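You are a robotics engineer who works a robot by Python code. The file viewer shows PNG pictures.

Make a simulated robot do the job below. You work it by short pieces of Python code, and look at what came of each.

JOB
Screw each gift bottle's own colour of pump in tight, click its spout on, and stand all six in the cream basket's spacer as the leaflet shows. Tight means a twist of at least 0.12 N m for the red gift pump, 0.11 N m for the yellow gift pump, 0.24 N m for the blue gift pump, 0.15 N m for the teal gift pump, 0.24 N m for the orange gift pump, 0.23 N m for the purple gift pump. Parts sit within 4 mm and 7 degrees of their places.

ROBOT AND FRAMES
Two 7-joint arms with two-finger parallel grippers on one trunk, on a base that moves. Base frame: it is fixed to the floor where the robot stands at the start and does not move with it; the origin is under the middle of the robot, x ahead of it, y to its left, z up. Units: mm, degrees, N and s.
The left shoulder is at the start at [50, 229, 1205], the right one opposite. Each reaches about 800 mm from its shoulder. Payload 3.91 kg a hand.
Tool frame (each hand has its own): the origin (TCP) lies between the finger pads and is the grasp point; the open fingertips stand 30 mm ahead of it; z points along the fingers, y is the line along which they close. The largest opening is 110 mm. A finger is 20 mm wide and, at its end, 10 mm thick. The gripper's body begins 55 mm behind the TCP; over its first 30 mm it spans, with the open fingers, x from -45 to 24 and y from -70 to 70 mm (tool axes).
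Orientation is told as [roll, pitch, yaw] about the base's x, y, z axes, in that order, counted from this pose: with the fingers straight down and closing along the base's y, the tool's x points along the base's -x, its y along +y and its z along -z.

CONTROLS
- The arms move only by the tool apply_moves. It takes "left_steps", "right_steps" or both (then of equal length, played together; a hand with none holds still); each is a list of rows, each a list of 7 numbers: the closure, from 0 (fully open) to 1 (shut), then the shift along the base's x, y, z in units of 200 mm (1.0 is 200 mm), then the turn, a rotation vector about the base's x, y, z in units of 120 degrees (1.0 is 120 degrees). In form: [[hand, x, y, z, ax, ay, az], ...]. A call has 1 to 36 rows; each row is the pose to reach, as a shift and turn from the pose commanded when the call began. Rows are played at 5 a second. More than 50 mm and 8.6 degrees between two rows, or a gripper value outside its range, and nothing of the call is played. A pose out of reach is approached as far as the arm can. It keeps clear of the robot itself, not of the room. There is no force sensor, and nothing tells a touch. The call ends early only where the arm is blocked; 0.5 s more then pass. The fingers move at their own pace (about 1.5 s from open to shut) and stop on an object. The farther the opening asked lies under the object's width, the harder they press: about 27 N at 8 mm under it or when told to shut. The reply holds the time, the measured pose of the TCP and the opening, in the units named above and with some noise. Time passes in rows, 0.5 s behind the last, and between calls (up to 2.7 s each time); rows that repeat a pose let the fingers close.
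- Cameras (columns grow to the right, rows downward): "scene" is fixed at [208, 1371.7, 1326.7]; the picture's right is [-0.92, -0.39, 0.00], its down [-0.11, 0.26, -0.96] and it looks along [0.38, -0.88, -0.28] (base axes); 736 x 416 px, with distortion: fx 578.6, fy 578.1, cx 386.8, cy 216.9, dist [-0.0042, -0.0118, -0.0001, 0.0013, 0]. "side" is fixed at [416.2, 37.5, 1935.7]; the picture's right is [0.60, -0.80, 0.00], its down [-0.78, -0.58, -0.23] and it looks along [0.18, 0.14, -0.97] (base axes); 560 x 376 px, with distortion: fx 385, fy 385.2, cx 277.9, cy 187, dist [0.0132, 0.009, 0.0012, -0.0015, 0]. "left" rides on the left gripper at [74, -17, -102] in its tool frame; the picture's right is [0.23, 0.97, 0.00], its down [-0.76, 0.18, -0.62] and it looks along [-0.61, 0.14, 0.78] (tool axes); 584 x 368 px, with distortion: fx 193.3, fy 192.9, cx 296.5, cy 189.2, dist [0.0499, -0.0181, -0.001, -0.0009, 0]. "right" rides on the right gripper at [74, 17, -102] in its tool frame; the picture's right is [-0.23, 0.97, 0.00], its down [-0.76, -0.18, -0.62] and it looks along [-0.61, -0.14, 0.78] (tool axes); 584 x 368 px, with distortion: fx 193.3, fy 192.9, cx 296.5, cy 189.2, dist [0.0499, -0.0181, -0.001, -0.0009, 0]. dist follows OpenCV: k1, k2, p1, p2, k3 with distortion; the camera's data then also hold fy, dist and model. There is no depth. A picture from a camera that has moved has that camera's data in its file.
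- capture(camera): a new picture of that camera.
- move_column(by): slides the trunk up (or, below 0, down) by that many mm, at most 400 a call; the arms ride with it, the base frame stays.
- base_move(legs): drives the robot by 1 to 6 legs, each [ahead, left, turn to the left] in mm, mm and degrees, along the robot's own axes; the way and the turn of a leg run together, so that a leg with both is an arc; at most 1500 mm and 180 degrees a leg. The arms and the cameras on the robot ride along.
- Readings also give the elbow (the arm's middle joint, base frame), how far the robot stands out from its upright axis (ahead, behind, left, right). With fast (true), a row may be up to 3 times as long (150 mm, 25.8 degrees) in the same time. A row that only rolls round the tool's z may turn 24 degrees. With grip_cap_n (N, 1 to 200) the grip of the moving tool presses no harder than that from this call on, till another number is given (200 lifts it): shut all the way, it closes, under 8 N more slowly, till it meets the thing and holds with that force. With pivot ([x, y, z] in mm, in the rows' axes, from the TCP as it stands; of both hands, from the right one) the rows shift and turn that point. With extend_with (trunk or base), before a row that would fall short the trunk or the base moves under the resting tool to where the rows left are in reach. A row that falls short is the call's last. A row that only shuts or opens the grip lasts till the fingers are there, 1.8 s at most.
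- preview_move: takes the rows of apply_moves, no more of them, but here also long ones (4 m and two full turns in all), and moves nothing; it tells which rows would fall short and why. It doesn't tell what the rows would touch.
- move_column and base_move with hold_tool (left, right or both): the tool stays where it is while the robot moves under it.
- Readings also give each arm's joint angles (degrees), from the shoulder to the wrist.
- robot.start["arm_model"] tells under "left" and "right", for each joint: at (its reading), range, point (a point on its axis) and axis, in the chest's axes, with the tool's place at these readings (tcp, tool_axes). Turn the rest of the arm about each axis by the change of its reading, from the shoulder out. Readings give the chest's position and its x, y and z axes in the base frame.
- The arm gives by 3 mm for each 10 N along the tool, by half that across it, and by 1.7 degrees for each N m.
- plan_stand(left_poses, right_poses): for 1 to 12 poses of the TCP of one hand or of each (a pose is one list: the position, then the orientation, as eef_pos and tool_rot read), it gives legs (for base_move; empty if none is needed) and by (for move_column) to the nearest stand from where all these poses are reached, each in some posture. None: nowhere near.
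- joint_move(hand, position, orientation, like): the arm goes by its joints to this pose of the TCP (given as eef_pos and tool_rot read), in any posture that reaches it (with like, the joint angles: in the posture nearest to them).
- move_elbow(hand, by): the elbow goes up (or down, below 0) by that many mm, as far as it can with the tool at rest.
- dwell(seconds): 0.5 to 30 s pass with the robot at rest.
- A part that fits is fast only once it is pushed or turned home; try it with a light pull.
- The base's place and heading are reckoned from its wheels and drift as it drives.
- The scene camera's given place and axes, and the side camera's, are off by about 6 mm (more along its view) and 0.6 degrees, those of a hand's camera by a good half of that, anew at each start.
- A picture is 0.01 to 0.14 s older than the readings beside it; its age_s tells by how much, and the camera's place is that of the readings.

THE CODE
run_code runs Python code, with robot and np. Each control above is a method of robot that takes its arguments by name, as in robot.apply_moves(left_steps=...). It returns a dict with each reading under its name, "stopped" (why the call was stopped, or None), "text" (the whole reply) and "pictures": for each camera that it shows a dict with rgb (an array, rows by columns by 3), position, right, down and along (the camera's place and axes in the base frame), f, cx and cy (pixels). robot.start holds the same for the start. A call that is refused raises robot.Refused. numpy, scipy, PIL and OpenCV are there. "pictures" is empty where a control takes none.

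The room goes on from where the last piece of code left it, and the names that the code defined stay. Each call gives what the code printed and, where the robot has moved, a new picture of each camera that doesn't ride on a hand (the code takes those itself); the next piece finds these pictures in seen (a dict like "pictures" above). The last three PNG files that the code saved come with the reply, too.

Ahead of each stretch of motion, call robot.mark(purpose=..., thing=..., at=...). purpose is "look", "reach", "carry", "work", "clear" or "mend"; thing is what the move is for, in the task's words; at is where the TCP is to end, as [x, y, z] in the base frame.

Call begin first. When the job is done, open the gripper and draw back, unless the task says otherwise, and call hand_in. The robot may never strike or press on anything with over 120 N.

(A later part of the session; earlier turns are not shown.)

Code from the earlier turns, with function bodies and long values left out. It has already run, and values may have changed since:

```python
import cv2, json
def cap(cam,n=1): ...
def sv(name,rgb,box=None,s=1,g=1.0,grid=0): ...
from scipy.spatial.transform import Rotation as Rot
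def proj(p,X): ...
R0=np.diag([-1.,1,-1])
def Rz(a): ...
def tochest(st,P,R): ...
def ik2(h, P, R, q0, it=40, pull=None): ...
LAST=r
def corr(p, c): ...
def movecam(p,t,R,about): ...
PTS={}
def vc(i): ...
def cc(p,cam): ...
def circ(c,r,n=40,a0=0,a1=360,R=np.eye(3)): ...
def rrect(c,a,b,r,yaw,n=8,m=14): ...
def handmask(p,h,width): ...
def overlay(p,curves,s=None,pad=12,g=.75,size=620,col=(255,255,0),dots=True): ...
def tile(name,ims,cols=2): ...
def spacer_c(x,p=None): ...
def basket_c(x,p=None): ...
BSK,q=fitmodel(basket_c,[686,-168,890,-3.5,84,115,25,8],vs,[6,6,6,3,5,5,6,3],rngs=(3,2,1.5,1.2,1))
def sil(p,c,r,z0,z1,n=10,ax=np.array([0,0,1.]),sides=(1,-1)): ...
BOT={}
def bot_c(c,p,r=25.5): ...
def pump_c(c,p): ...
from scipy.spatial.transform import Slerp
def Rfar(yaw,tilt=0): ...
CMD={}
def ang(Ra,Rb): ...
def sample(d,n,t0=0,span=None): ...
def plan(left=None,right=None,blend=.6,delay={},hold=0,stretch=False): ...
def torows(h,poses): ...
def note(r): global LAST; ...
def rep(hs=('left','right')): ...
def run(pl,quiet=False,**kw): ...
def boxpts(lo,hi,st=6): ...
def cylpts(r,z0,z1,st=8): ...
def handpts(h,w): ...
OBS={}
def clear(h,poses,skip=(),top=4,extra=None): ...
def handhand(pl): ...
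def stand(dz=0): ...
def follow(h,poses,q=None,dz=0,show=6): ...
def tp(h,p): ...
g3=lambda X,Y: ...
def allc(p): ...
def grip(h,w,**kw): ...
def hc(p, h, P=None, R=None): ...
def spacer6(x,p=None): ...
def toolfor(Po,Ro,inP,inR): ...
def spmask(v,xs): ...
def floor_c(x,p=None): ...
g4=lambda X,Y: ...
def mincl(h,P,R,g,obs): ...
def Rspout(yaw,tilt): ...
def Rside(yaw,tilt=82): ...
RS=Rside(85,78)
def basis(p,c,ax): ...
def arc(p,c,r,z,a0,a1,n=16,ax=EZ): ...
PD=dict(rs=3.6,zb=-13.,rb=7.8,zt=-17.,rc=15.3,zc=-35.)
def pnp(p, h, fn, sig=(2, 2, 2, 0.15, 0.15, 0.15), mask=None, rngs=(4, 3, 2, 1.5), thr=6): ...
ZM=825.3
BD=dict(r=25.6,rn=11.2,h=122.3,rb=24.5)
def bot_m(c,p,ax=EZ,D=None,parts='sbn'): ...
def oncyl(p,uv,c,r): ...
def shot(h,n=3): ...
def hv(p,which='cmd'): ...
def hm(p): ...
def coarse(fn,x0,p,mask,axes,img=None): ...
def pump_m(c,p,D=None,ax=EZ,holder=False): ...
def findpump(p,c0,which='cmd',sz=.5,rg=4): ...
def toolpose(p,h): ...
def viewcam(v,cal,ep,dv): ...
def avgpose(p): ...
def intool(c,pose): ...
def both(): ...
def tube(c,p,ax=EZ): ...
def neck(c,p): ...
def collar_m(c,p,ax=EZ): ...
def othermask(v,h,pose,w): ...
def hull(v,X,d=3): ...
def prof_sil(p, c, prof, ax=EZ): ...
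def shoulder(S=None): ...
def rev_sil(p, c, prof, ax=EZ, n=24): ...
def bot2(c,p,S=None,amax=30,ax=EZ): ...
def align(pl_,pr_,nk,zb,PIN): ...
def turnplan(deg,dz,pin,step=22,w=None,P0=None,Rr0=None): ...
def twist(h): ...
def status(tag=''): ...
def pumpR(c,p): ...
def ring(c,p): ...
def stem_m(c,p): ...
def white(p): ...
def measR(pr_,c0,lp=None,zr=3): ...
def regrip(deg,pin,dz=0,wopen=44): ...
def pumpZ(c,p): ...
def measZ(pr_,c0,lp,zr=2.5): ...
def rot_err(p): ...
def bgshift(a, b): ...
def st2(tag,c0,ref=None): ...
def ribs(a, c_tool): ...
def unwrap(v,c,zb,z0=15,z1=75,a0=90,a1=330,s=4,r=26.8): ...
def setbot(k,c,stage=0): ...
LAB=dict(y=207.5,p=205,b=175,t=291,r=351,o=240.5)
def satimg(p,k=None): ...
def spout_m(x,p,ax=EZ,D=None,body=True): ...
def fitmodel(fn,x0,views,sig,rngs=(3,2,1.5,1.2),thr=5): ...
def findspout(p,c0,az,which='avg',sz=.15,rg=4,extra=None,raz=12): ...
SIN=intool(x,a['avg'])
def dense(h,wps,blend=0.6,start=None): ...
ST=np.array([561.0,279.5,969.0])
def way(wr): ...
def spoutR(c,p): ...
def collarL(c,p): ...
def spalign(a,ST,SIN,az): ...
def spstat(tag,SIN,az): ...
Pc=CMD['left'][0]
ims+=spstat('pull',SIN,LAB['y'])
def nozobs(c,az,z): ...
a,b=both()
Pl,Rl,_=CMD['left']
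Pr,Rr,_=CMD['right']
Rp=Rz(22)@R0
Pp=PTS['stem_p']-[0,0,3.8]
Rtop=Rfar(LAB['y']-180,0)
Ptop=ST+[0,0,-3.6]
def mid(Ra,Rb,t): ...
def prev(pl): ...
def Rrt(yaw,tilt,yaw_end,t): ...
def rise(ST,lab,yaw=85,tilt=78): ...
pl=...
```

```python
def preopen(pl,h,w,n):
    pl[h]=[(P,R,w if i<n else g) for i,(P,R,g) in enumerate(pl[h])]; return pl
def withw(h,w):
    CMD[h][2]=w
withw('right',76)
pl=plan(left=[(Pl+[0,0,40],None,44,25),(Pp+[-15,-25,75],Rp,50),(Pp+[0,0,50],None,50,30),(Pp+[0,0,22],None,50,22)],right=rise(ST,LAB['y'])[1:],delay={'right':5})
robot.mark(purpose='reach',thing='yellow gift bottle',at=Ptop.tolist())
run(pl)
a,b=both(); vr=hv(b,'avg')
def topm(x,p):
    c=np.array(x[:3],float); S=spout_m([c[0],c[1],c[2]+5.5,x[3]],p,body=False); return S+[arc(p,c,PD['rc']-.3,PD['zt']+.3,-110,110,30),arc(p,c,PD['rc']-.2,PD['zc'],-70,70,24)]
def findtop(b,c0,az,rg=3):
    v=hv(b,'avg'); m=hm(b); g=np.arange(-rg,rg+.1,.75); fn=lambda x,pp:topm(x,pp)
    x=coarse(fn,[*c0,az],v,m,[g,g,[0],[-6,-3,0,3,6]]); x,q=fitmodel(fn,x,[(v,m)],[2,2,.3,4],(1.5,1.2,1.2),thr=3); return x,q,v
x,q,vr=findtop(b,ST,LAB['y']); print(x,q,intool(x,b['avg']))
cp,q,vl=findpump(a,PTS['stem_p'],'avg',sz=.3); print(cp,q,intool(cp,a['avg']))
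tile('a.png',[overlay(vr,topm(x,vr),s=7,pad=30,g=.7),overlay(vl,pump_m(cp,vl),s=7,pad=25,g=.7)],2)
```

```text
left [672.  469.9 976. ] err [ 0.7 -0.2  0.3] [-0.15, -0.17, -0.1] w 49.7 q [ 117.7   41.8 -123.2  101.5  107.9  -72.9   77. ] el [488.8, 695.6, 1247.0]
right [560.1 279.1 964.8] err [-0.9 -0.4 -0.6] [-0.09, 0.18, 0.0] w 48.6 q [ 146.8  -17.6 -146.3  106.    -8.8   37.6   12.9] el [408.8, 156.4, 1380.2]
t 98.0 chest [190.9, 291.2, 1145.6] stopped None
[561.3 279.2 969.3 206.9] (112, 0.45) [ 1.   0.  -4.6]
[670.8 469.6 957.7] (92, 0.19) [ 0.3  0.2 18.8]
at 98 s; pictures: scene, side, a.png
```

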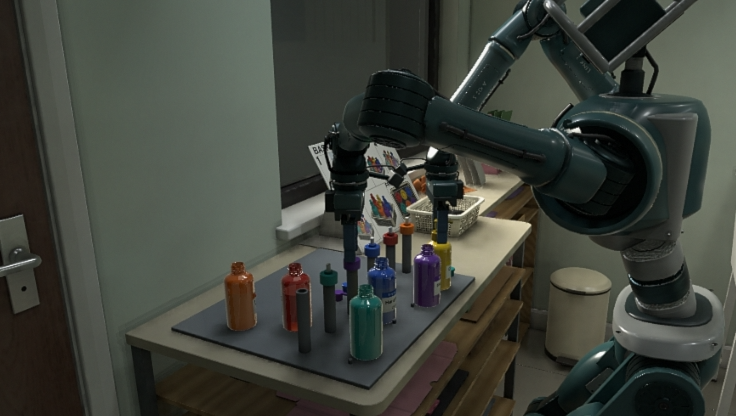

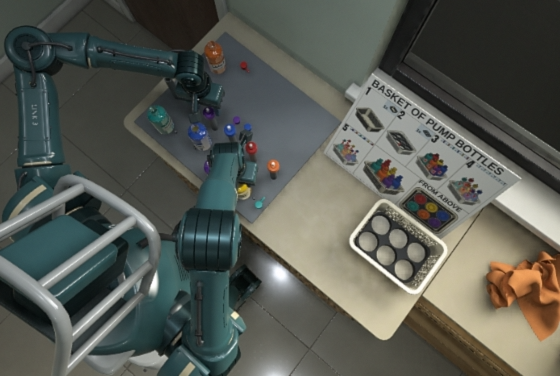

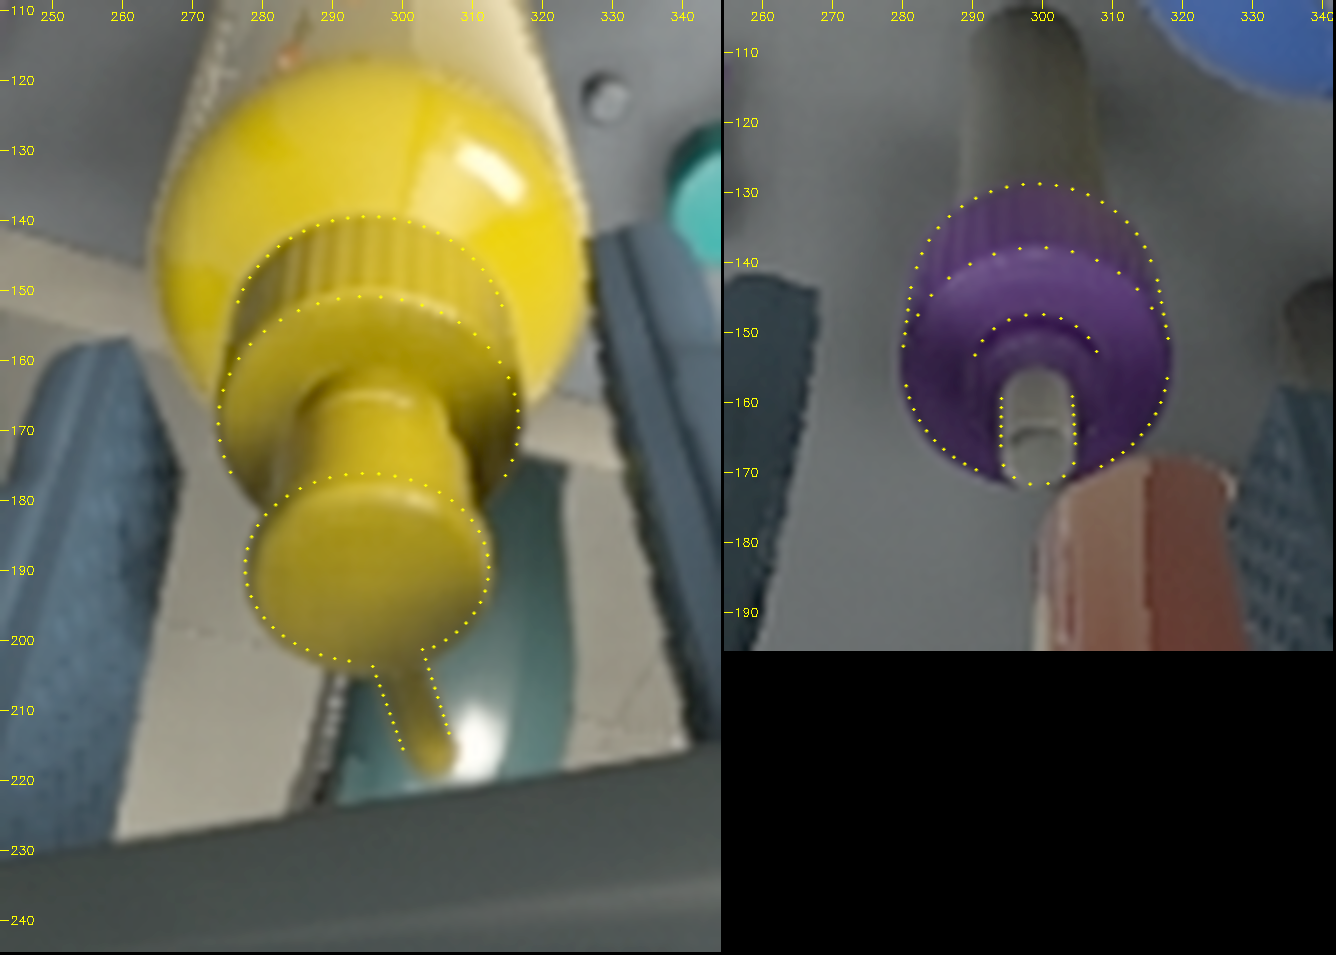

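```python
sdn=cc(cap('side',8),'side'); scn=cc(cap('scene',8),'scene')
BSK,q=fitmodel(basket_c,BSK,[(vc(0),None),(vc(2),handmask(vc(2),'left',110)),(vc(3),handmask(vc(3),'right',110)),(vc(5),handmask(vc(5),'right',110)),(vc(1),None)],[3,3,3,2,3,3,3,2],rngs=(2,1.5,1.2,1)); print(BSK,q)
OBS['basket']=[(x_,y_,6,BSK[2]) for x_,y_,_ in rrect(BSK[:3],80,110,24,BSK[3],10,40)]
def holes_c(x,p=None): return spacer6([*x[:4],0,0])[:6]
def holes_bot(x,p=None): return [c-[0,0,23] for c in holes_c(x)]
SPB,q=fitmodel(holes_c,[683,-164.5,845,-3.3],[(sdn,None)],[2,2,.3,1],(1.2,1,1)); print(SPB,q)
def hole(k): i,j=dict(r=(1,1),y=(1,0),b=(1,-1),t=(-1,1),o=(-1,0),p=(-1,-1))[k]; return SPB[:3]+Rz(SPB[3])@np.array([i*30.5,j*61,0])
Pg=np.r_[(cp[:2]+PTS['stem_p'][:2])/2,953.8]
robot.mark(purpose='reach',thing='purple gift pump',at=Pg.tolist())
pl=plan(left=[(Pg+[0,0,10],None,48,14),(Pg,None,46,10)]); n=len(pl['left'])
pl['left'].append((Pg,CMD['left'][1],20)); pl['right']=[tuple(CMD['right'])]*n+[(CMD['right'][0],CMD['right'][1],20)]
run(pl)
a,b=both(); x,q,vr=findtop(b,ST,LAB['y'],rg=1.5); TIN=intool(x,b['avg']); print(x,q,TIN)
cp,q,vl=findpump(a,PTS['stem_p'],'avg',sz=.3,rg=2.4); PIN=intool(cp,a['avg']); print(cp,q,PIN)
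tile('a.png',[overlay(vr,topm(x,vr),s=6,pad=20,g=.7),overlay(vl,pump_m(cp,vl),s=6,pad=20,g=.7),overlay(sdn,holes_c(SPB)+basket_c(BSK),s=6,col=(255,0,0))],3)
```

```text
[ 684.4 -166.1  888.8   -3.    85.3  115.1   28.7   10.4] (575, 0.24)
[ 682.7 -164.2  845.    -2.9] (164, 0.27)
left [671.2 468.9 952.1] err [ 0.2 -1.  -1.7] [0.0, 0.0, 0.1] w 30.8 q [ 114.9   41.6 -124.   101.7  105.6  -70.5   77.8] el [494.9, 694.7, 1235.8]
right [560.2 279.  964.9] err [-0.8 -0.5 -0.5] [-0.09, 0.18, 0.0] w 31.2 q [ 146.8  -17.6 -146.3  106.    -8.7   37.6   12.9] el [408.8, 156.4, 1380.2]
t 99.8 chest [191.0, 291.1, 1145.6] stopped None
[561.  278.9 969.3 206.6] (90, 0.56) [ 0.6  0.1 -4.5]
[670.7 470.2 957.6] (58, 0.13) [-0.2  0.1 -5.4]
at 100 s; pictures: scene, side, a.png
```

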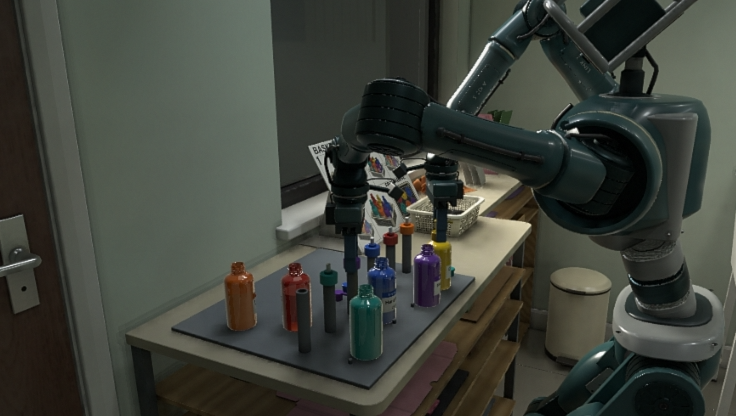

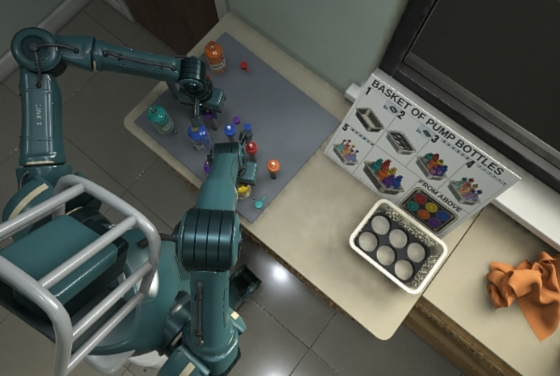

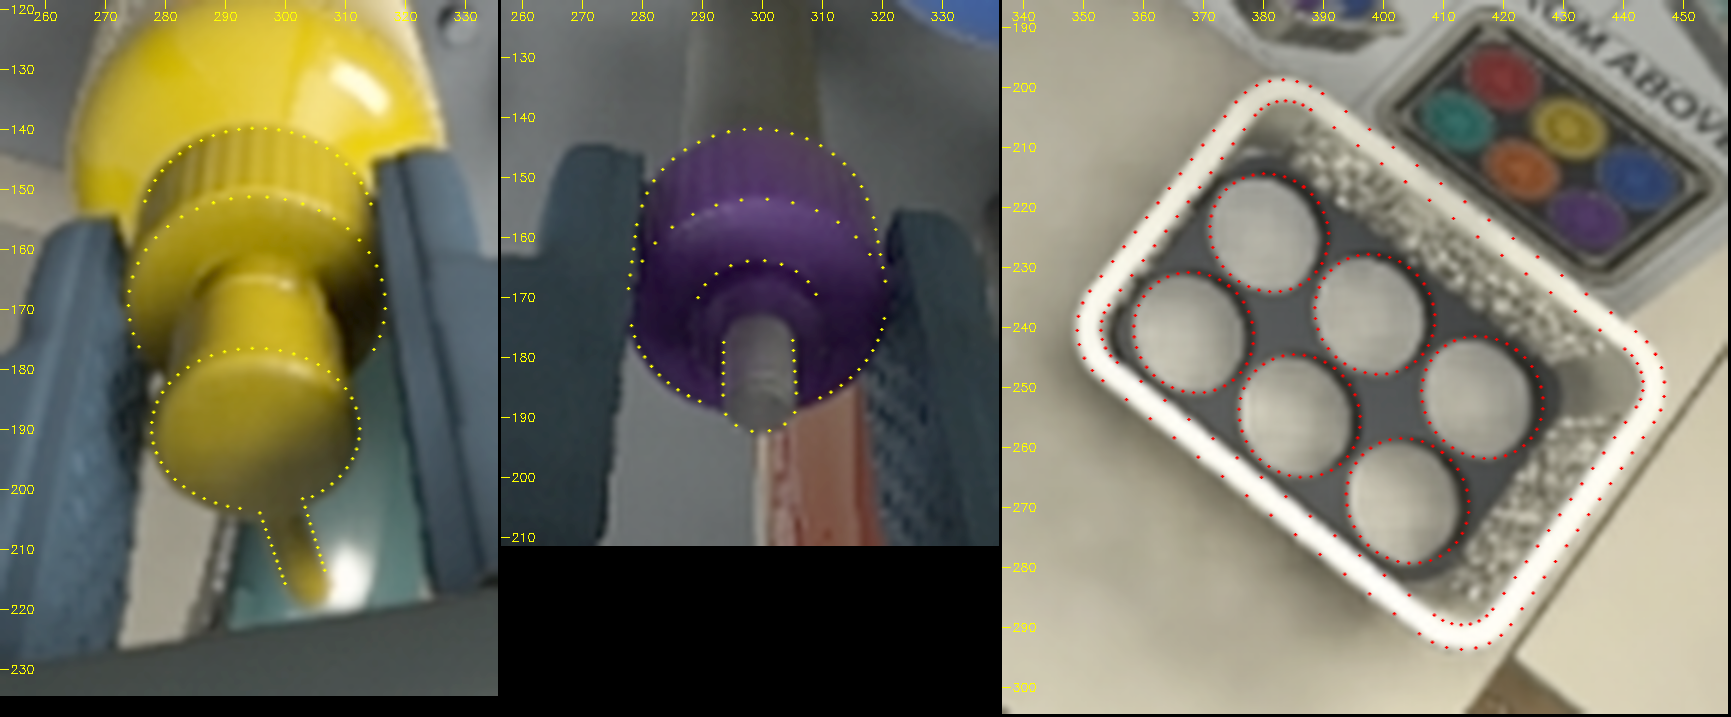

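```python
HB=143.7
def carryplan(k,TIN,az,lift=90,via=None):
    Pr,Rr,_=CMD['right']; Rb=Rz(SPB[3]+180-az)@Rr; H=hole(k); Pb=np.r_[H[:2],SPB[2]+9+HB]-Rb@TIN
    zc=Pr[2]+lift; w=[(Pr+[0,0,20],None,None,18),(Pr+[3,-15,lift],None,None,36)]
    if via is not None: w+=[(np.r_[via,zc],mid(Rr,Rb,.6))]
    w+=[(np.r_[Pb[:2],zc],Rb),(Pb+[0,0,25],None,None,30),(Pb,None,None,16)]
    return w,Pb,Rb
def botload(TIN): return TIN+np.vstack([cylpts(27,52,HB),circ([0,0,HB],14,10)])
OBS.pop('bot_y'); OBS.pop('noz'); OBS.pop('pump_p')
w,Pb,Rb=carryplan('y',TIN,x[3]); pl=plan(right=w); clear('right',pl['right'],extra=botload(TIN),skip=('table',)); prev(pl); follow('right',pl['right'],show=4)
```

```text
right clearance [('basket', (18.4, 'load', 18)), ('sp_t', (28.2, 'load', 1)), ('pump_o', (31.0, 'load', 5)), ('bot_p', (34.4, 'load', 0))]
19 rows: every row is in reach
  0 [561. 279. 968.] [ 144.  -13. -143.  106.  -20.   39.   22.] 0.0 elbow [ 423.  128. 1378.]
  4 [ 573.  238. 1054.] [ 140.   11. -127.  106.  -43.   62.   36.] 0.0 elbow [ 433.    5. 1372.]
  8 [ 629.   76. 1055.] [ 129.   38. -124.  102.  -62.   78.   33.] 0.0 elbow [ 418. -132. 1299.]
  12 [ 685.  -87. 1055.] [ 121.   50. -120.   81.  -70.   88.   18.] 0.0 elbow [ 399. -178. 1247.]
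  16 [ 713. -166. 1006.] [ 111.   50. -118.   64.  -73.   85.    8.] 0.0 elbow [ 413. -179. 1214.]
  18 [ 713. -166.  993.] [ 109.   51. -117.   65.  -74.   84.    9.] 0.0 elbow [ 413. -181. 1207.]
at 100 s; pictures: scene, side
```

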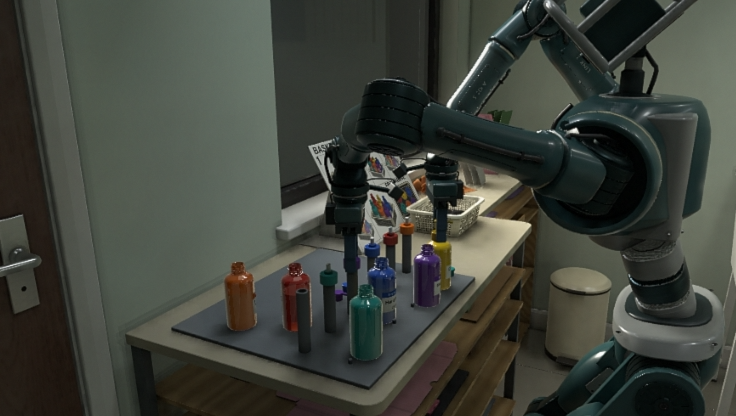

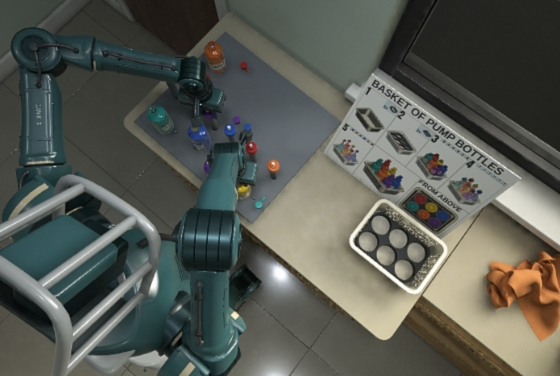

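```python
robot.mark(purpose='carry',thing='yellow gift bottle',at=(Pb-[0,0,32]).tolist())
run(pl)
b=shot('right'); b['avg']=avgpose(b); vr=hv(b,'avg'); top=b['avg'][0]+b['avg'][1]@TIN; axb=-b['avg'][1][:,2]; base=top-axb*HB; print(base)
sdn=cc(cap('side',4),'side'); scn=cc(cap('scene',4),'scene')
tile('a.png',[overlay(vr,holes_c(SPB)+bot_m(base,vr,axb,parts='sb'),s=7,pad=15,g=.8,col=(255,0,0))],1)
tile('b.png',[overlay(v_,holes_c(SPB)+bot_m(base,v_,axb,parts='sb'),s=7,pad=15,g=.8,col=(255,0,0)) for v_ in(sdn,scn)],2)
```

```text
right [ 711.7 -165.   991.9] err [-0.8  0.6 -1.3] [-0.3, 0.11, 0.36] w 31.2 q [ 112.5   49.2 -123.6   64.9  -70.2   82.1    8. ] el [413.7, -178.2, 1217.4]
t 103.9 chest [191.1, 290.9, 1145.2] stopped None
[ 712.5 -165.1  852.9]
at 104 s; pictures: scene, side, a.png, b.png
```

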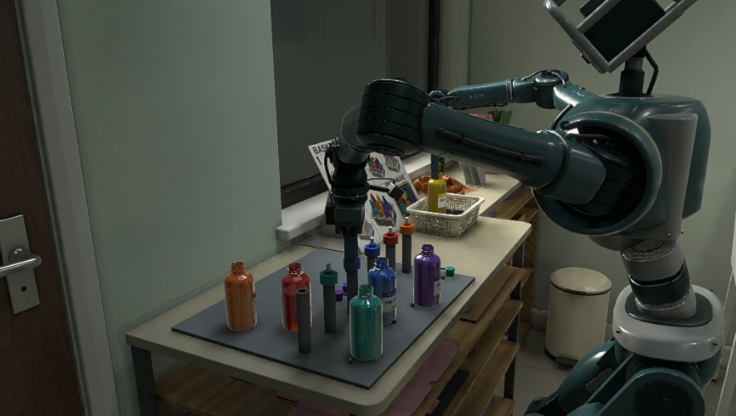

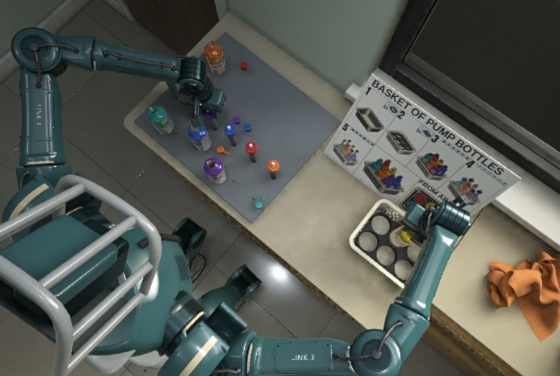

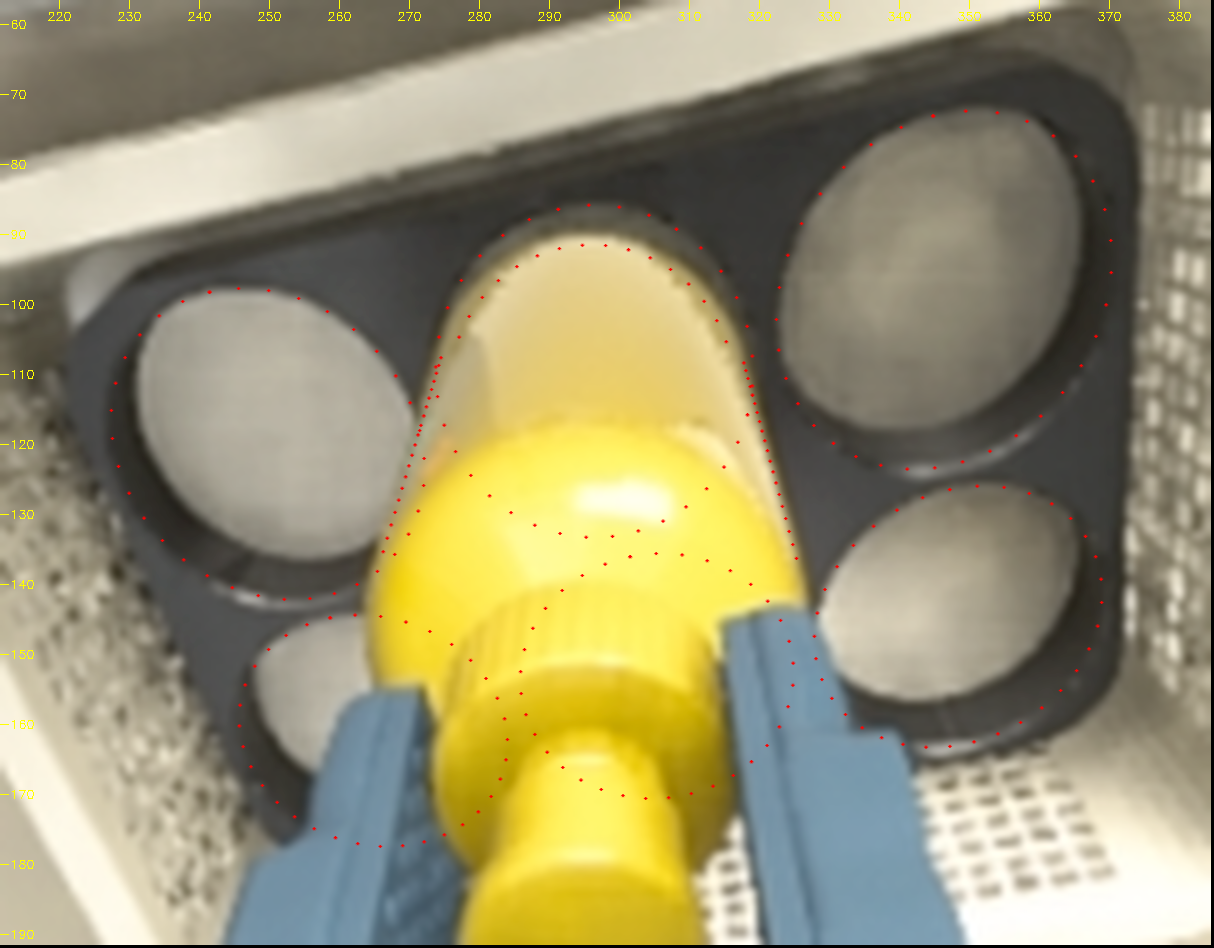

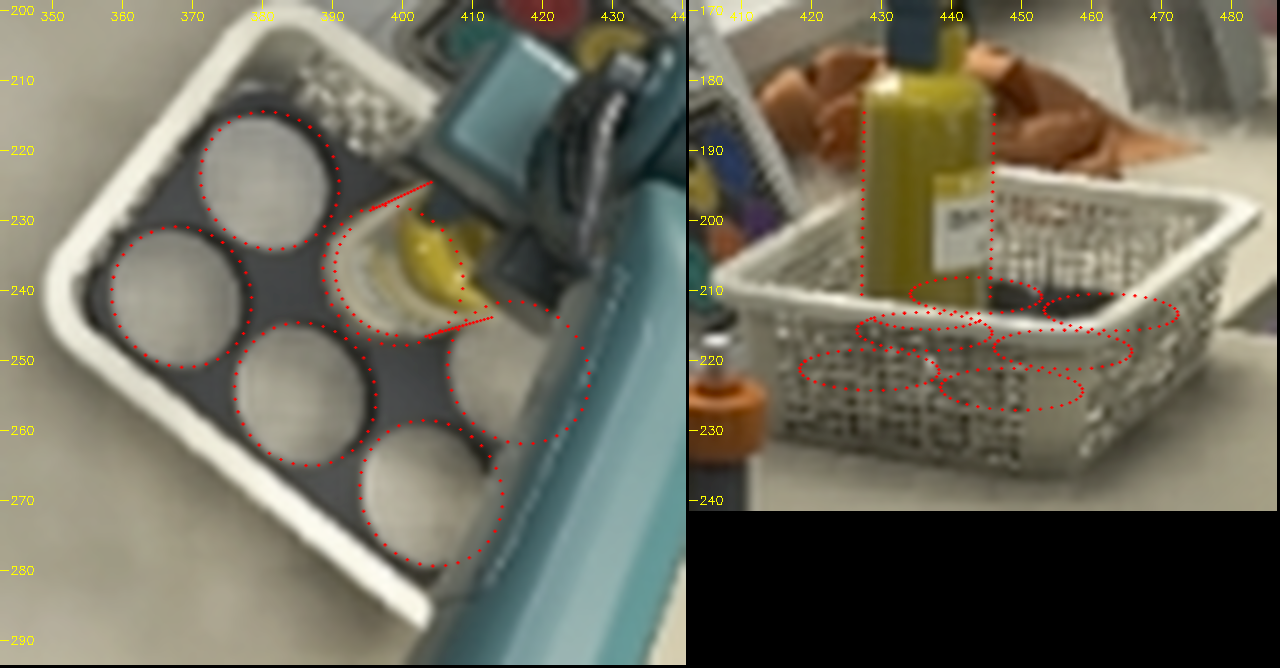

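```python
PLACED={}
def botmask(v,c,h=152): return hull(v,[circ([c[0],c[1],c[2]+z],r) for r,z in((27,0),(27,95),(16,128),(12,h))],5)
def holealign(b,k,TIN):
    vr=hv(b,'avg'); top=b['avg'][0]+b['avg'][1]@TIN; axb=-b['avg'][1][:,2]; base=top-axb*HB
    m=hm(b)|botmask(vr,base)
    for kk,c in PLACED.items(): m=m|botmask(vr,c)
    ro,ri=basket_c(BSK); a1=np.zeros(m.shape,np.uint8); cv2.fillPoly(a1,[proj(vr,ri).round().astype(np.int32)],1); m=m|(cv2.erode(a1,np.ones((3,3),np.uint8))==0)
    S,q=fitmodel(lambda x,pp:holes_c(x)+[spacer6([*x[:4],0,0])[6]],SPB,[(vr,m)],[1.5,1.5,.5,.5],(2.5,2,1.5,1.2),thr=4)
    def bm(x,pp):
        bb=np.array([x[0],x[1],base[2]]); ax=(top-bb)/np.linalg.norm(top-bb); return sil(pp,bb,26.8,6,80,16,ax)+[arc(pp,bb,26.3,2.5,-75,75,24,ax)]
    m2=hm(b)
    bb,q2=fitmodel(bm,base[:2],[(vr,m2)],[1,1],(2,1.5,1.2),thr=4)
    i,j=dict(r=(1,1),y=(1,0),b=(1,-1),t=(-1,1),o=(-1,0),p=(-1,-1))[k]; H=S[:3]+Rz(S[3])@np.array([i*30.5,j*61,0])
    print('spacer',S,q,'hole',H,'base',base,'fit',bb,q2,'offset',H[:2]-bb,'track err',b['avg'][0]-CMD['right'][0])
    return H,np.r_[bb,base[2]],overlay(vr,holes_c(S)+bm(bb,vr),s=6,pad=15,g=.8,col=(255,0,0))
H,bb,im=holealign(b,'y',TIN); tile('a.png',[im],1)
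```

```text
spacer [ 682.6 -164.3  845.3   -2.9] (156, 0.23) hole [ 713.1 -165.9  845.3] base [ 712.5 -165.1  852.9] fit [ 712.9 -164.7] (56, 0.22) offset [ 0.1 -1.1] track err [-0.3  1.3 -1.1]
at 104 s; pictures: a.png
```

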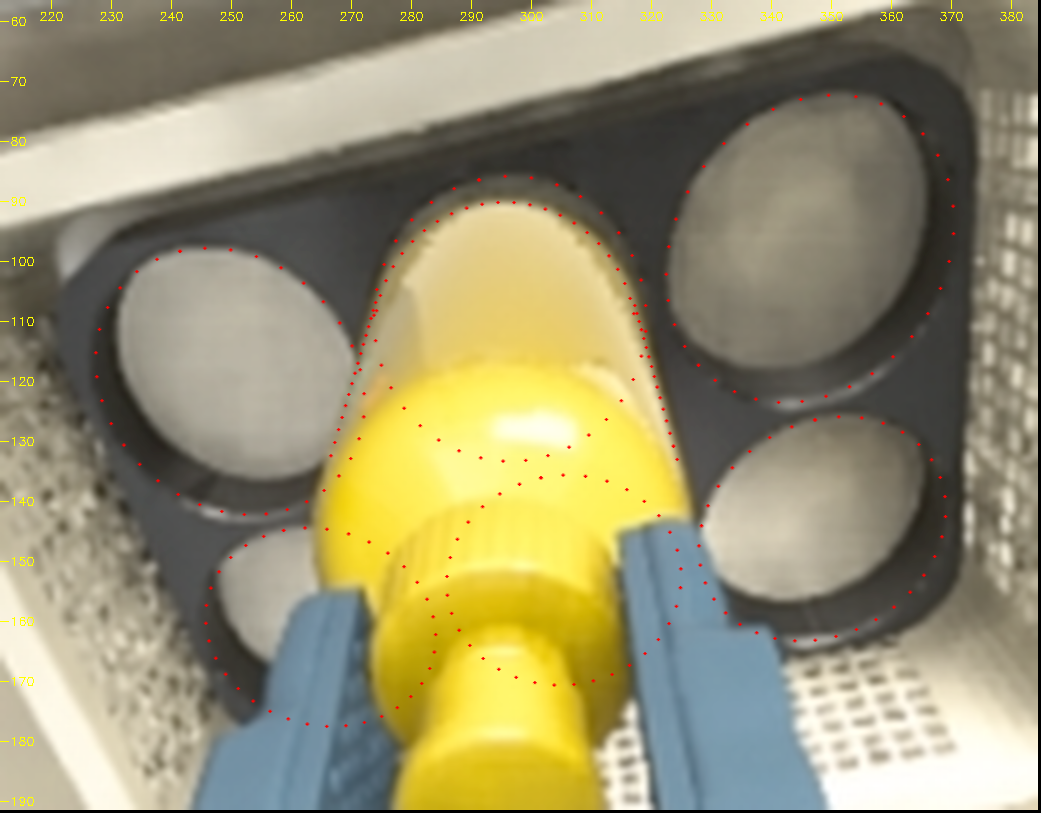

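```python
Pr=CMD['right'][0]
run(plan(right=[(Pr+[0,-.7,-5],None,None,6),(Pr+[0,-.7,-24],None,None,9),(Pr+[0,-.7,-32.5],None,None,6)],blend=.4))
b=shot('right'); b['avg']=avgpose(b); H,bb,im=holealign(b,'y',TIN); tile('a.png',[im],1)
```

```text
right [ 712.5 -166.9  959.5] err [-0.  -0.6 -1.2] [-0.3, 0.11, 0.36] w 31.2 q [ 108.9   49.6 -123.7   65.2  -70.9   78.6    8. ] el [414.4, -178.7, 1204.7]
t 105.4 chest [191.0, 291.1, 1145.3] stopped None
spacer [ 682.9 -165.   845.4   -2.9] (152, 0.28) hole [ 713.3 -166.6  845.4] base [ 712.6 -167.1  821.1] fit [ 712.7 -166.7] (52, 0.34) offset [0.6 0.1] track err [-0.1  0.  -0.4]
at 105 s; pictures: scene, side, a.png
```

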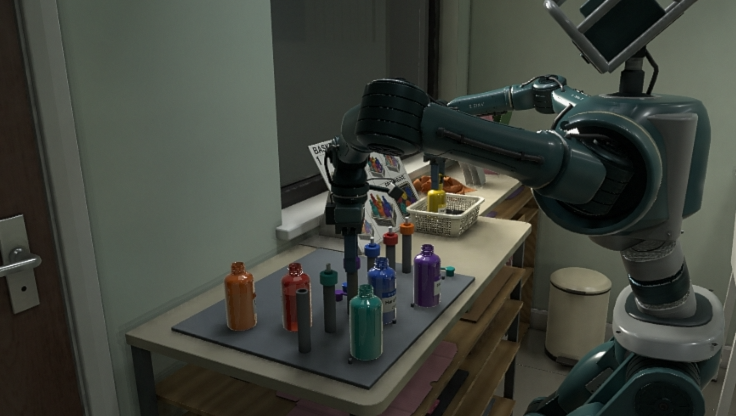

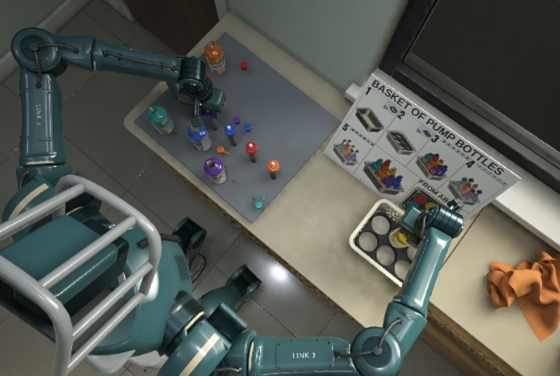

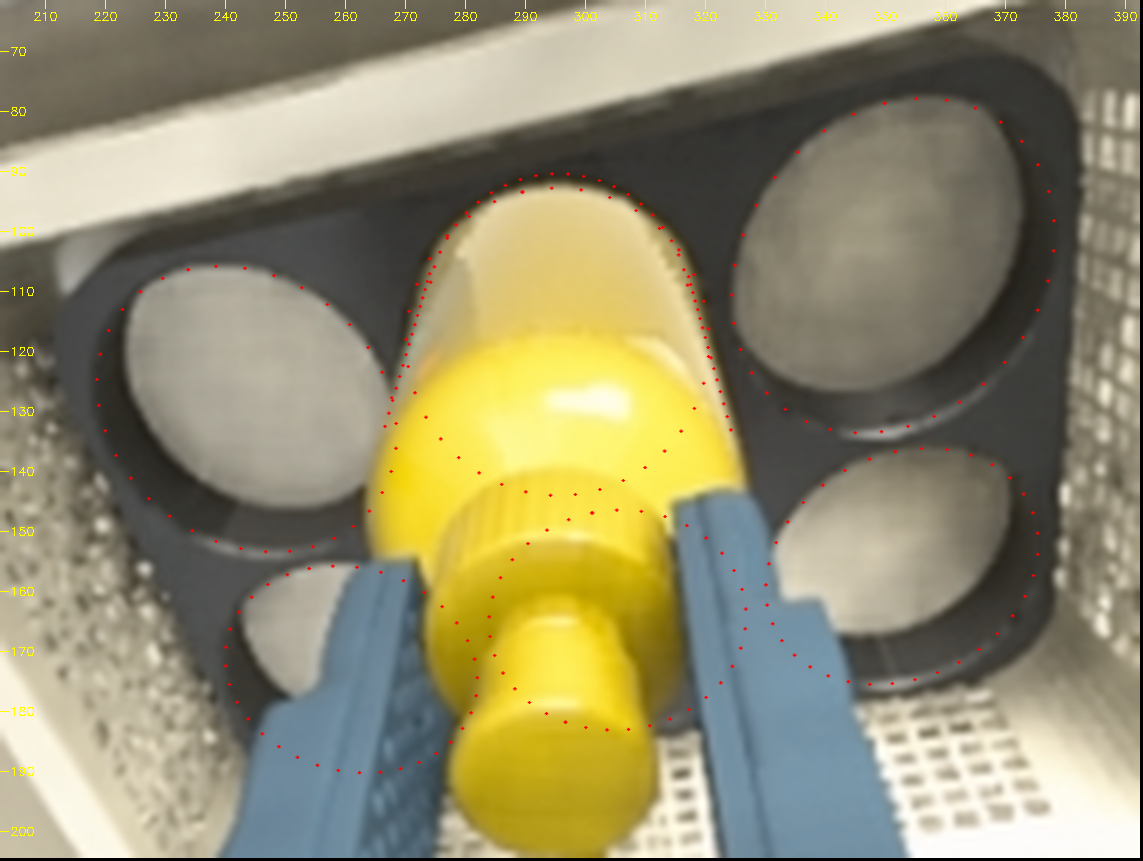

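```python
ql=np.array(LAST['left_joint angles']); qr=np.array(LAST['right_joint angles'])
def sim(h,wps,q,start,show=100):
    d=dense(h,wps,.6,start); n=max(1,int(np.ceil(d[0][-1]-.5))); poses=sample(d,n); st=stand(); worst=0; Qs=[]
    for P,R,g in poses:
        q,e,el=ik2(h,*tochest(st,P,R),q,it=8); worst=max(worst,e); Qs.append(q)
    Qs=np.array(Qs); print('  ',h,'err %.1f'%worst,'end',q.round(0),'min',Qs.min(0).round(0),'max',Qs.max(0).round(0)); return q,list(poses[-1]),poses
for S,yaw in(((557,368),95),((590,130),70),((590,130),85),((580,140),85)):
    print(S,yaw); S=np.array(S,float); Rl=CMD['left'][1]
    q,s,_=sim('left',[(CMD['left'][0]+[0,0,130],None),(np.r_[S,1083],None)],ql,CMD['left']); q,s,_=sim('left',[(np.r_[S,965],None)],q,s)
    R=Rside(yaw,78); Pb=np.r_[S,896]-R[:,2]*6
    q,s,_=sim('right',[(CMD['right'][0]+[0,0,50],None),(np.array([640,-20,1000.]),Rfar(yaw-10,35)),(Pb-R[:,2]*70+[0,0,10],R),(Pb,None)],qr,CMD['right'])
    keep=CMD['right']; CMD['right']=s; w=rise(np.r_[S,966],190,yaw); CMD['right']=keep
    q,s,_=sim('right',w,q,s)
```

```text
(557, 368) 95
   left err 0.0 end [ 130.   33. -110.  116.  122.  -80.  100.] min [ 115.   33. -123.   99.  105.  -86.   76.] max [ 130.   43. -110.  116.  122.  -72.  100.]
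   left err 0.0 end [ 119.   30. -119.  121.  105.  -66.  107.] min [ 119.   30. -119.  116.  105.  -79.  101.] max [ 130.   33. -110.  121.  121.  -66.  107.]
   right err 0.0 end [ 62.  30. -94. 100. -29.  23. -94.] min [  62.   30. -122.   65.  -72.   23.  -94.] max [113.  67. -93. 109. -28.  84.   8.]
   right err 8.2 end [ 138.  -21. -134.   93.  -24.   46.   50.] min [  62.  -22. -138.   93.  -32.   10.  -94.] max [142.  30. -94. 110. -10.  46.  50.]
(590, 130) 70
   left err 0.0 end [ 120.  -11. -104.   69.  125.  -84.  101.] min [ 115.  -11. -123.   69.  106.  -86.   76.] max [ 125.   43. -104.  102.  125.  -72.  101.]
   left err 0.0 end [ 109.  -12. -110.   74.  115.  -73.  105.] min [ 109.  -12. -110.   69.  115.  -84.  101.] max [ 119.  -11. -104.   74.  124.  -73.  105.]
   right err 0.0 end [  66.   67. -103.  111.    9.   27. -130.] min [  66.   50. -122.   65.  -73.   27. -130.] max [ 114.   82. -103.  114.    9.   83.    8.]
   right err 64.8 end [ 129.   27. -136.  113.  -63.   56.   50.] min [  66.   25. -146.  111.  -63.   13. -130.] max [ 135.   68. -103.  124.    9.   56.   50.]
(590, 130) 85
   left err 0.0 end [ 120.  -11. -104.   69.  125.  -84.  101.] min [ 115.  -11. -123.   69.  106.  -86.   76.] max [ 125.   43. -104.  102.  125.  -72.  101.]
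   left err 0.0 end [ 109.  -12. -110.   74.  115.  -73.  105.] min [ 109.  -12. -110.   69.  115.  -84.  101.] max [ 119.  -11. -104.   74.  124.  -73.  105.]
   right err 0.0 end [  68.   62. -101.  100.   -6.   45. -117.] min [  68.   50. -122.   65.  -72.   45. -117.] max [ 113.   74. -101.  101.   -6.   83.    8.]
   right err 0.0 end [ 122.   32. -128.  113.  -70.   63.   54.] min [  68.   31. -132.  100.  -70.   36. -117.] max [ 126.   64. -101.  117.   -6.   63.   54.]
(580, 140) 85
   left err 0.0 end [ 121.   -9. -104.   74.  125.  -83.  103.] min [ 115.   -9. -123.   74.  106.  -86.   76.] max [ 125.   43. -104.  102.  125.  -72.  103.]
   left err 0.0 end [ 110.  -10. -111.   79.  115.  -72.  107.] min [ 110.  -10. -111.   74.  115.  -82.  103.] max [ 121.   -9. -104.   79.  124.  -72.  107.]
   right err 0.0 end [  68.   62. -101.  103.   -6.   43. -118.] min [  68.   50. -122.   65.  -72.   43. -118.] max [ 113.   74. -101.  103.   -6.   83.    8.]
   right err 0.0 end [ 124.   30. -129.  115.  -69.   61.   56.] min [  68.   29. -134.  103.  -69.   33. -118.] max [ 128.   64. -101.  120.   -6.   61.   56.]
at 105 s; pictures: none, as the robot has not moved
```

```python
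S2=np.array([568.,112.])
Pr=CMD['right'][0]; robot.mark(purpose='clear',thing='yellow gift bottle',at=(Pr+[0,0,60]).tolist())
grip('right',42,quiet=True)
b=shot('right'); b['avg']=avgpose(b); x,q,vr=findtop(b,b['avg'][0]+b['avg'][1]@TIN,177,rg=1.5); print(x,q,intool(x,b['avg']),TIN)
PLACED['y']=np.r_[hole('y')[:2],821.5]; setbot('y',PLACED['y'],2); OBS['noz_y']=nozobs(PLACED['y'],177,970)
RSp=Rside(90,78); Pb=np.r_[BOT['p'][:2],898.]-RSp[:,2]*6
robot.mark(purpose='reach',thing='purple gift bottle',at=Pb.tolist())
pl=plan(right=[(Pr+[0,0,62],None,44,28),([660,-50,1025.],Rfar(45,18),60),([580,170,945.],Rfar(88,62),80),(Pb-RSp[:,2]*110+[0,0,4],RSp,80),(Pb-RSp[:,2]*55,None,78,30)],blend=.8)
clear('right',pl['right'][1:],skip=('table',),top=6); handhand(pl); prev(pl); follow('right',pl['right'],show=4)
```

```text
[ 713.2 -167.   963.4  176.4] (100, 0.32) [ 1.   0.8 -4.6] [ 0.6  0.1 -4.5]
right clearance [('bot_y', (4.9, 'finger', 0)), ('pump_o', (14.3, 'finger', 16)), ('noz_y', (17.5, 'finger', 0)), ('hold_o', (19.8, 'finger', 16)), ('bot_p', (21.2, 'finger', 21)), ('pump_r', (32.9, 'finger', 20))]
hand-hand (125.8, 22)
23 rows: every row is in reach
  0 [ 713. -166.  963.] [ 107.   50. -120.   65.  -73.   80.    8.] 0.0 elbow [ 416. -180. 1200.]
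  4 [ 702. -143. 1023.] [ 114.   54. -116.   73.  -74.   85.    5.] 0.0 elbow [ 394. -192. 1218.]
  8 [ 668.  -69. 1024.] [ 115.   63. -112.   96.  -75.   75.  -12.] 0.0 elbow [ 353. -217. 1206.]
  12 [628.  38. 993.] [ 106.   69. -108.  111.  -65.   55.  -31.] 0.0 elbow [ 336. -229. 1175.]
  16 [586. 155. 951.] [  84.   62. -101.  114.  -43.   37.  -70.] 0.0 elbow [ 369. -215. 1124.]
  20 [556. 293. 915.] [ 60.  43. -91. 110. -30.  24. -93.] 0.0 elbow [ 421. -151. 1027.]
  22 [556. 308. 911.] [ 60.  41. -92. 109. -31.  22. -93.] 0.0 elbow [ 430. -140. 1023.]
at 106 s; pictures: scene, side
```

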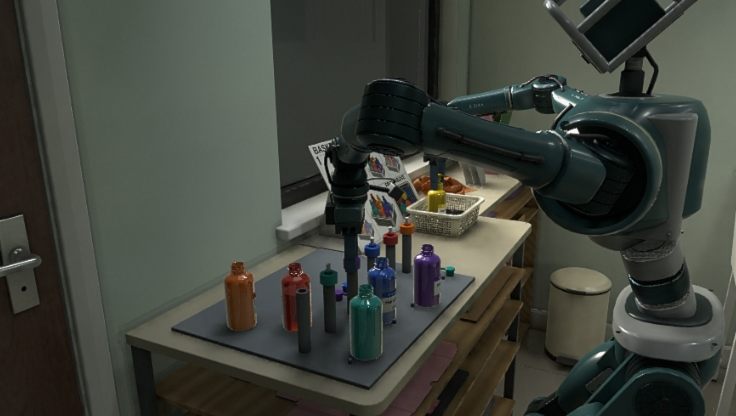

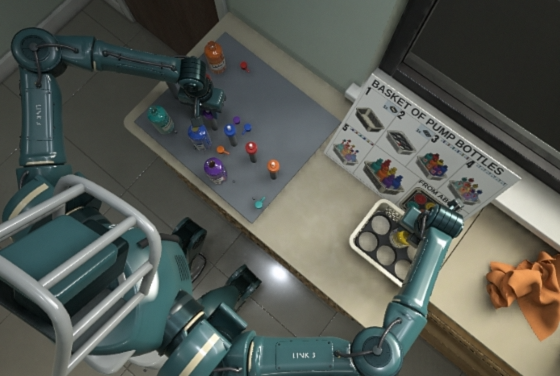

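```python
pl=plan(right=[(Pr+[0,0,62],None,44,28),([655,-50,1025.],Rfar(45,18),60),([560,160,945.],Rfar(88,62),80),(Pb-RSp[:,2]*110+[0,0,4],RSp,80),(Pb-RSp[:,2]*55,None,78,30)],blend=.8)
clear('right',pl['right'][1:],skip=('table',),top=3); run(pl)
def findbot(p,c0,which='avg',rg=3,extra=None,neck=True,sz=.3):
    v=hv(p,which); m=hm(p) if extra is None else hm(p)|extra
    fn=lambda x,pp:bot2(x,pp,amax=35)+([arc(pp,x[:3],BD['rn'],122.4,100,260,16)] if neck else [])
    g=np.arange(-rg,rg+.1,.75); x=coarse(fn,c0,v,m,[g,g]); x,q=fitmodel(fn,x,[(v,m)],[2,2,sz],(1.5,1.5,1.2),thr=4)
    return x,q,overlay(v,fn(x,v),s=5,pad=15,g=.75)
b=shot('right'); b['avg']=avgpose(b); cb,q,im=findbot(b,[*BOT['p'][:2],ZM]); print(cb,q,BOT['p'])
tile('a.png',[im],1)
```

```text
right clearance [('bot_y', (4.9, 'finger', 0)), ('noz_y', (17.5, 'finger', 0)), ('bot_p', (21.2, 'finger', 21))]
right [555.4 308.1 908.6] err [-1.  -0.2 -2.1] [0.3, -0.02, 0.0] w 78.2 q [ 61.2  40.5 -92.8 108.8 -28.4  21.5 -94.5] el [428.6, -140.9, 1022.8]
t 111.1 chest [191.3, 291.8, 1145.3] stopped None
[556.  367.9 825.2] (87, 0.49) [556.4 367.9 947.7]
at 111 s; pictures: scene, side, a.png
```

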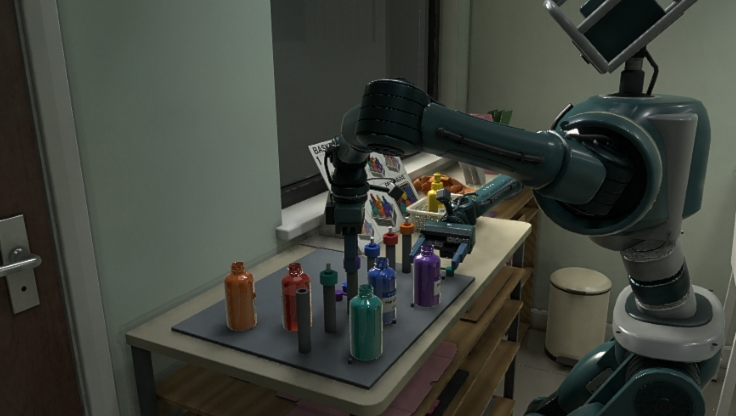

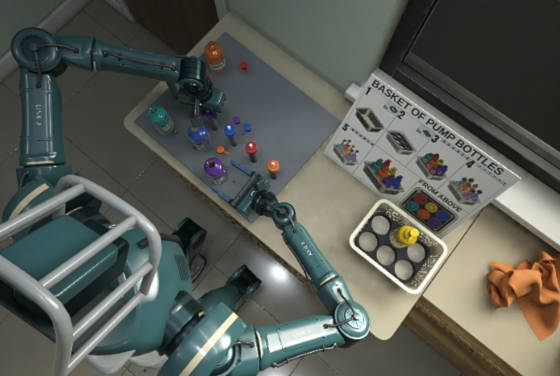

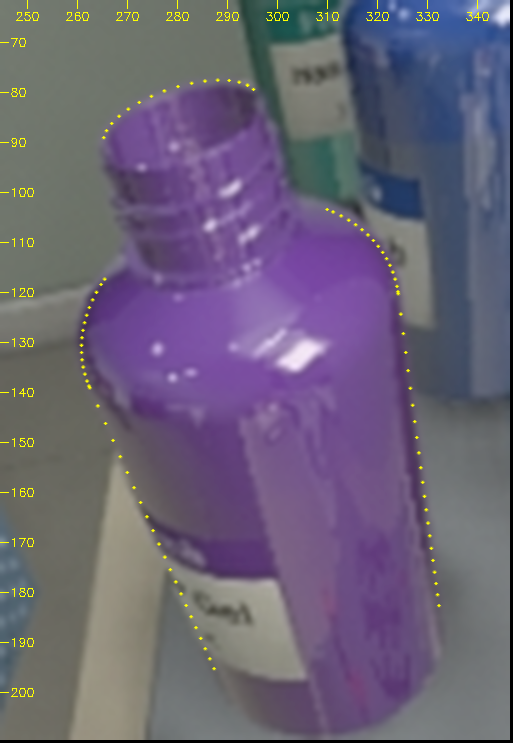

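```python
Pb=np.r_[(cb[:2]+BOT['p'][:2])/2,898.5]-RSp[:,2]*6
pl=plan(right=[(Pb-RSp[:,2]*22,None,74,24),(Pb,None,68,14)]); pl['right'].append((Pb,RSp,40)); run(pl)
b=shot('right'); b['avg']=avgpose(b); cb,q,im=findbot(b,[*BOT['p'][:2],ZM],rg=1.5); BIN=intool(cb,b['avg']); print(cb,q,BIN)
OBS.pop('bot_p')
Pl,Rl,_=CMD['left']; Pr=CMD['right'][0]; Pt=np.r_[S2,821.3]-RS@BIN; Plt=np.r_[S2,821.5+122.4+129+9]-Rl@PIN
pl=plan(right=[(Pr+[0,0,36],None,None,20),(Pt+[0,25,40],RS),(Pt+[0,0,10],None,None,24),(Pt,None,None,8)],
        left=[(Pl+[0,0,25],None,None,18),(Pl+[0,0,135],None,None,30),([600,300,1092.],None,None,38),(Plt+[3,20,8],None,None,38),(Plt,None,None,20)],delay={'left':2},blend=.7)
clear('right',pl['right'],extra=BIN+cylpts(27,0,100)@RSp,skip=('table',)); clear('left',pl['left'],extra=PIN+cylpts(3,30,129),skip=('hold_p',)); handhand(pl); prev(pl)
print([ (round(np.linalg.norm((l[0]-r_[0])[:2])),round(l[0][2]-124-(r_[0][2]+50))) for l,r_ in zip(pl['left'],pl['right'])])
```

```text
right [554.6 360.6 899.9] err [-1.6 -1.5  0.2] [0.1, -0.08, 0.11] w 53.1 q [ 60.9  31.3 -94.7 104.4 -30.4  16.2 -92.8] el [456.3, -97.8, 1007.3]
t 113.1 chest [191.3, 291.8, 1145.3] stopped None
[554.8 370.  825.4] (39, 0.51) [-70.   -0.4  23.8]
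right clearance [('basket', (14.7, 'body', 12)), ('sp_t', (17.1, 'load', 5)), ('pump_o', (26.5, 'body', 4)), ('hold_o', (32.1, 'body', 4))]
left clearance [('table', (4.9, 'load', 1)), ('bot_b', (21.6, 'finger', 1)), ('pump_b', (23.3, 'load', 9)), ('hold_b', (31.6, 'load', 9))]
hand-hand (69.3, 19)
20 rows: every row is in reach
[(158, -122), (158, -132), (162, -146), (181, -142), (214, -121), (251, -92), (291, -62), (325, -33), (332, -12), (311, 4), (279, 16), (242, 22), (204, 23), (165, 22), (127, 20), (88, 18), (51, 16), (23, 12), (10, 9), (9, 8)]
at 113 s; pictures: scene, side
```

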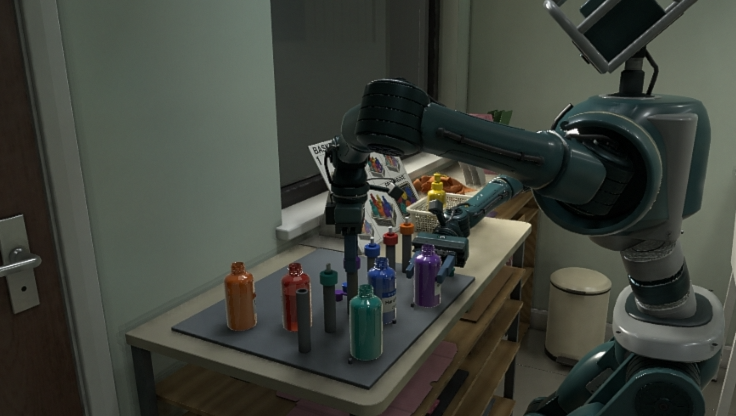

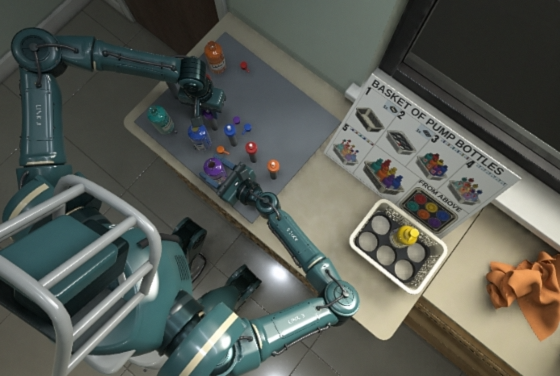

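```python
robot.mark(purpose='carry',thing='purple gift bottle and its pump',at=Pt.tolist())
run(pl)
a,b=both(); vl=hv(a,'avg'); vr=hv(b,'avg')
def tubemask(v,c): return hull(v,[circ(c+[0,0,z],r) for r,z in((3.5,-130),(6,-58),(6,-36))],5)
def jointbot(a,b,c0,c_pump):
    vl=hv(a,'avg'); vr=hv(b,'avg')
    ml=hm(a)|othermask(vl,'right',b['avg'],b['w'])|tubemask(vl,c_pump)|hull(vl,[circ(c_pump+[0,0,z],16) for z in(-18,-36)]); mr=hm(b)|tubemask(vr,c_pump)
    def fn(x,pp):
        if pp is vr: return bot2(x,pp,amax=35)+[arc(pp,x[:3],BD['rn'],122.4,100,260,20)]
        return [arc(pp,x[:3],26.8,91,20,165,26),arc(pp,x[:3],26.8,91,-165,-20,26)][0:0]+bot2(x,pp,amax=8)+[arc(pp,x[:3],26.6,92,100,160,14),arc(pp,x[:3],26.6,92,-160,-100,14)]
    g=np.arange(-3,3.1,.75); x=coarse(fn,c0,vl,ml,[g,g]); xl,ql=fitmodel(fn,x,[(vl,ml)],[2,2,.1],(2,1.5,1.2),thr=4)
    x=coarse(fn,c0,vr,mr,[g,[0],np.arange(-2,2.1,.5)]); xr,qr=fitmodel(fn,x,[(vr,mr)],[2,1,1],(2,1.5,1.2),thr=4)
    print('left sees',xl,ql,'right sees',xr,qr)
    return xl,xr,[overlay(vl,fn(xl,vl)+tube(c_pump,vl),s=8,pad=10,g=.75),overlay(vr,fn(xr,vr)+tube(c_pump,vr)[2:],s=4,pad=25,g=.75)]
cpu=a['avg'][0]+a['avg'][1]@PIN; print('pump',cpu,'bottle',b['avg'][0]+b['avg'][1]@BIN)
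xl,xr,ims=jointbot(a,b,np.r_[S2,821.5],cpu); tile('a.png',ims,2)
```

```text
left [ 568.3  112.2 1075.6] err [ 0.5  0.4 -0.9] [0.0, 0.0, 0.1] w 30.8 q [ 123.3  -14.7 -106.4   69.4  129.4  -80.7  101.9] el [499.8, 403.3, 1301.5]
right [567.  102.2 892.5] err [-0.6 -1.1 -2.3] [0.08, -0.21, 0.12] w 53.0 q [  53.5   67.1  -85.   102.5  -15.4   48.5 -112.5] el [316.5, -226.1, 1062.7]
t 117.6 chest [191.4, 291.8, 1145.2] stopped None
pump [ 568.   112.7 1081.5] bottle [567.4 111.1 819.5]
left sees [568.1 108.7 821.5] (55, 0.17) right sees [566.4 112.2 820.4] (19, 0.17)
at 118 s; pictures: scene, side, a.png
```

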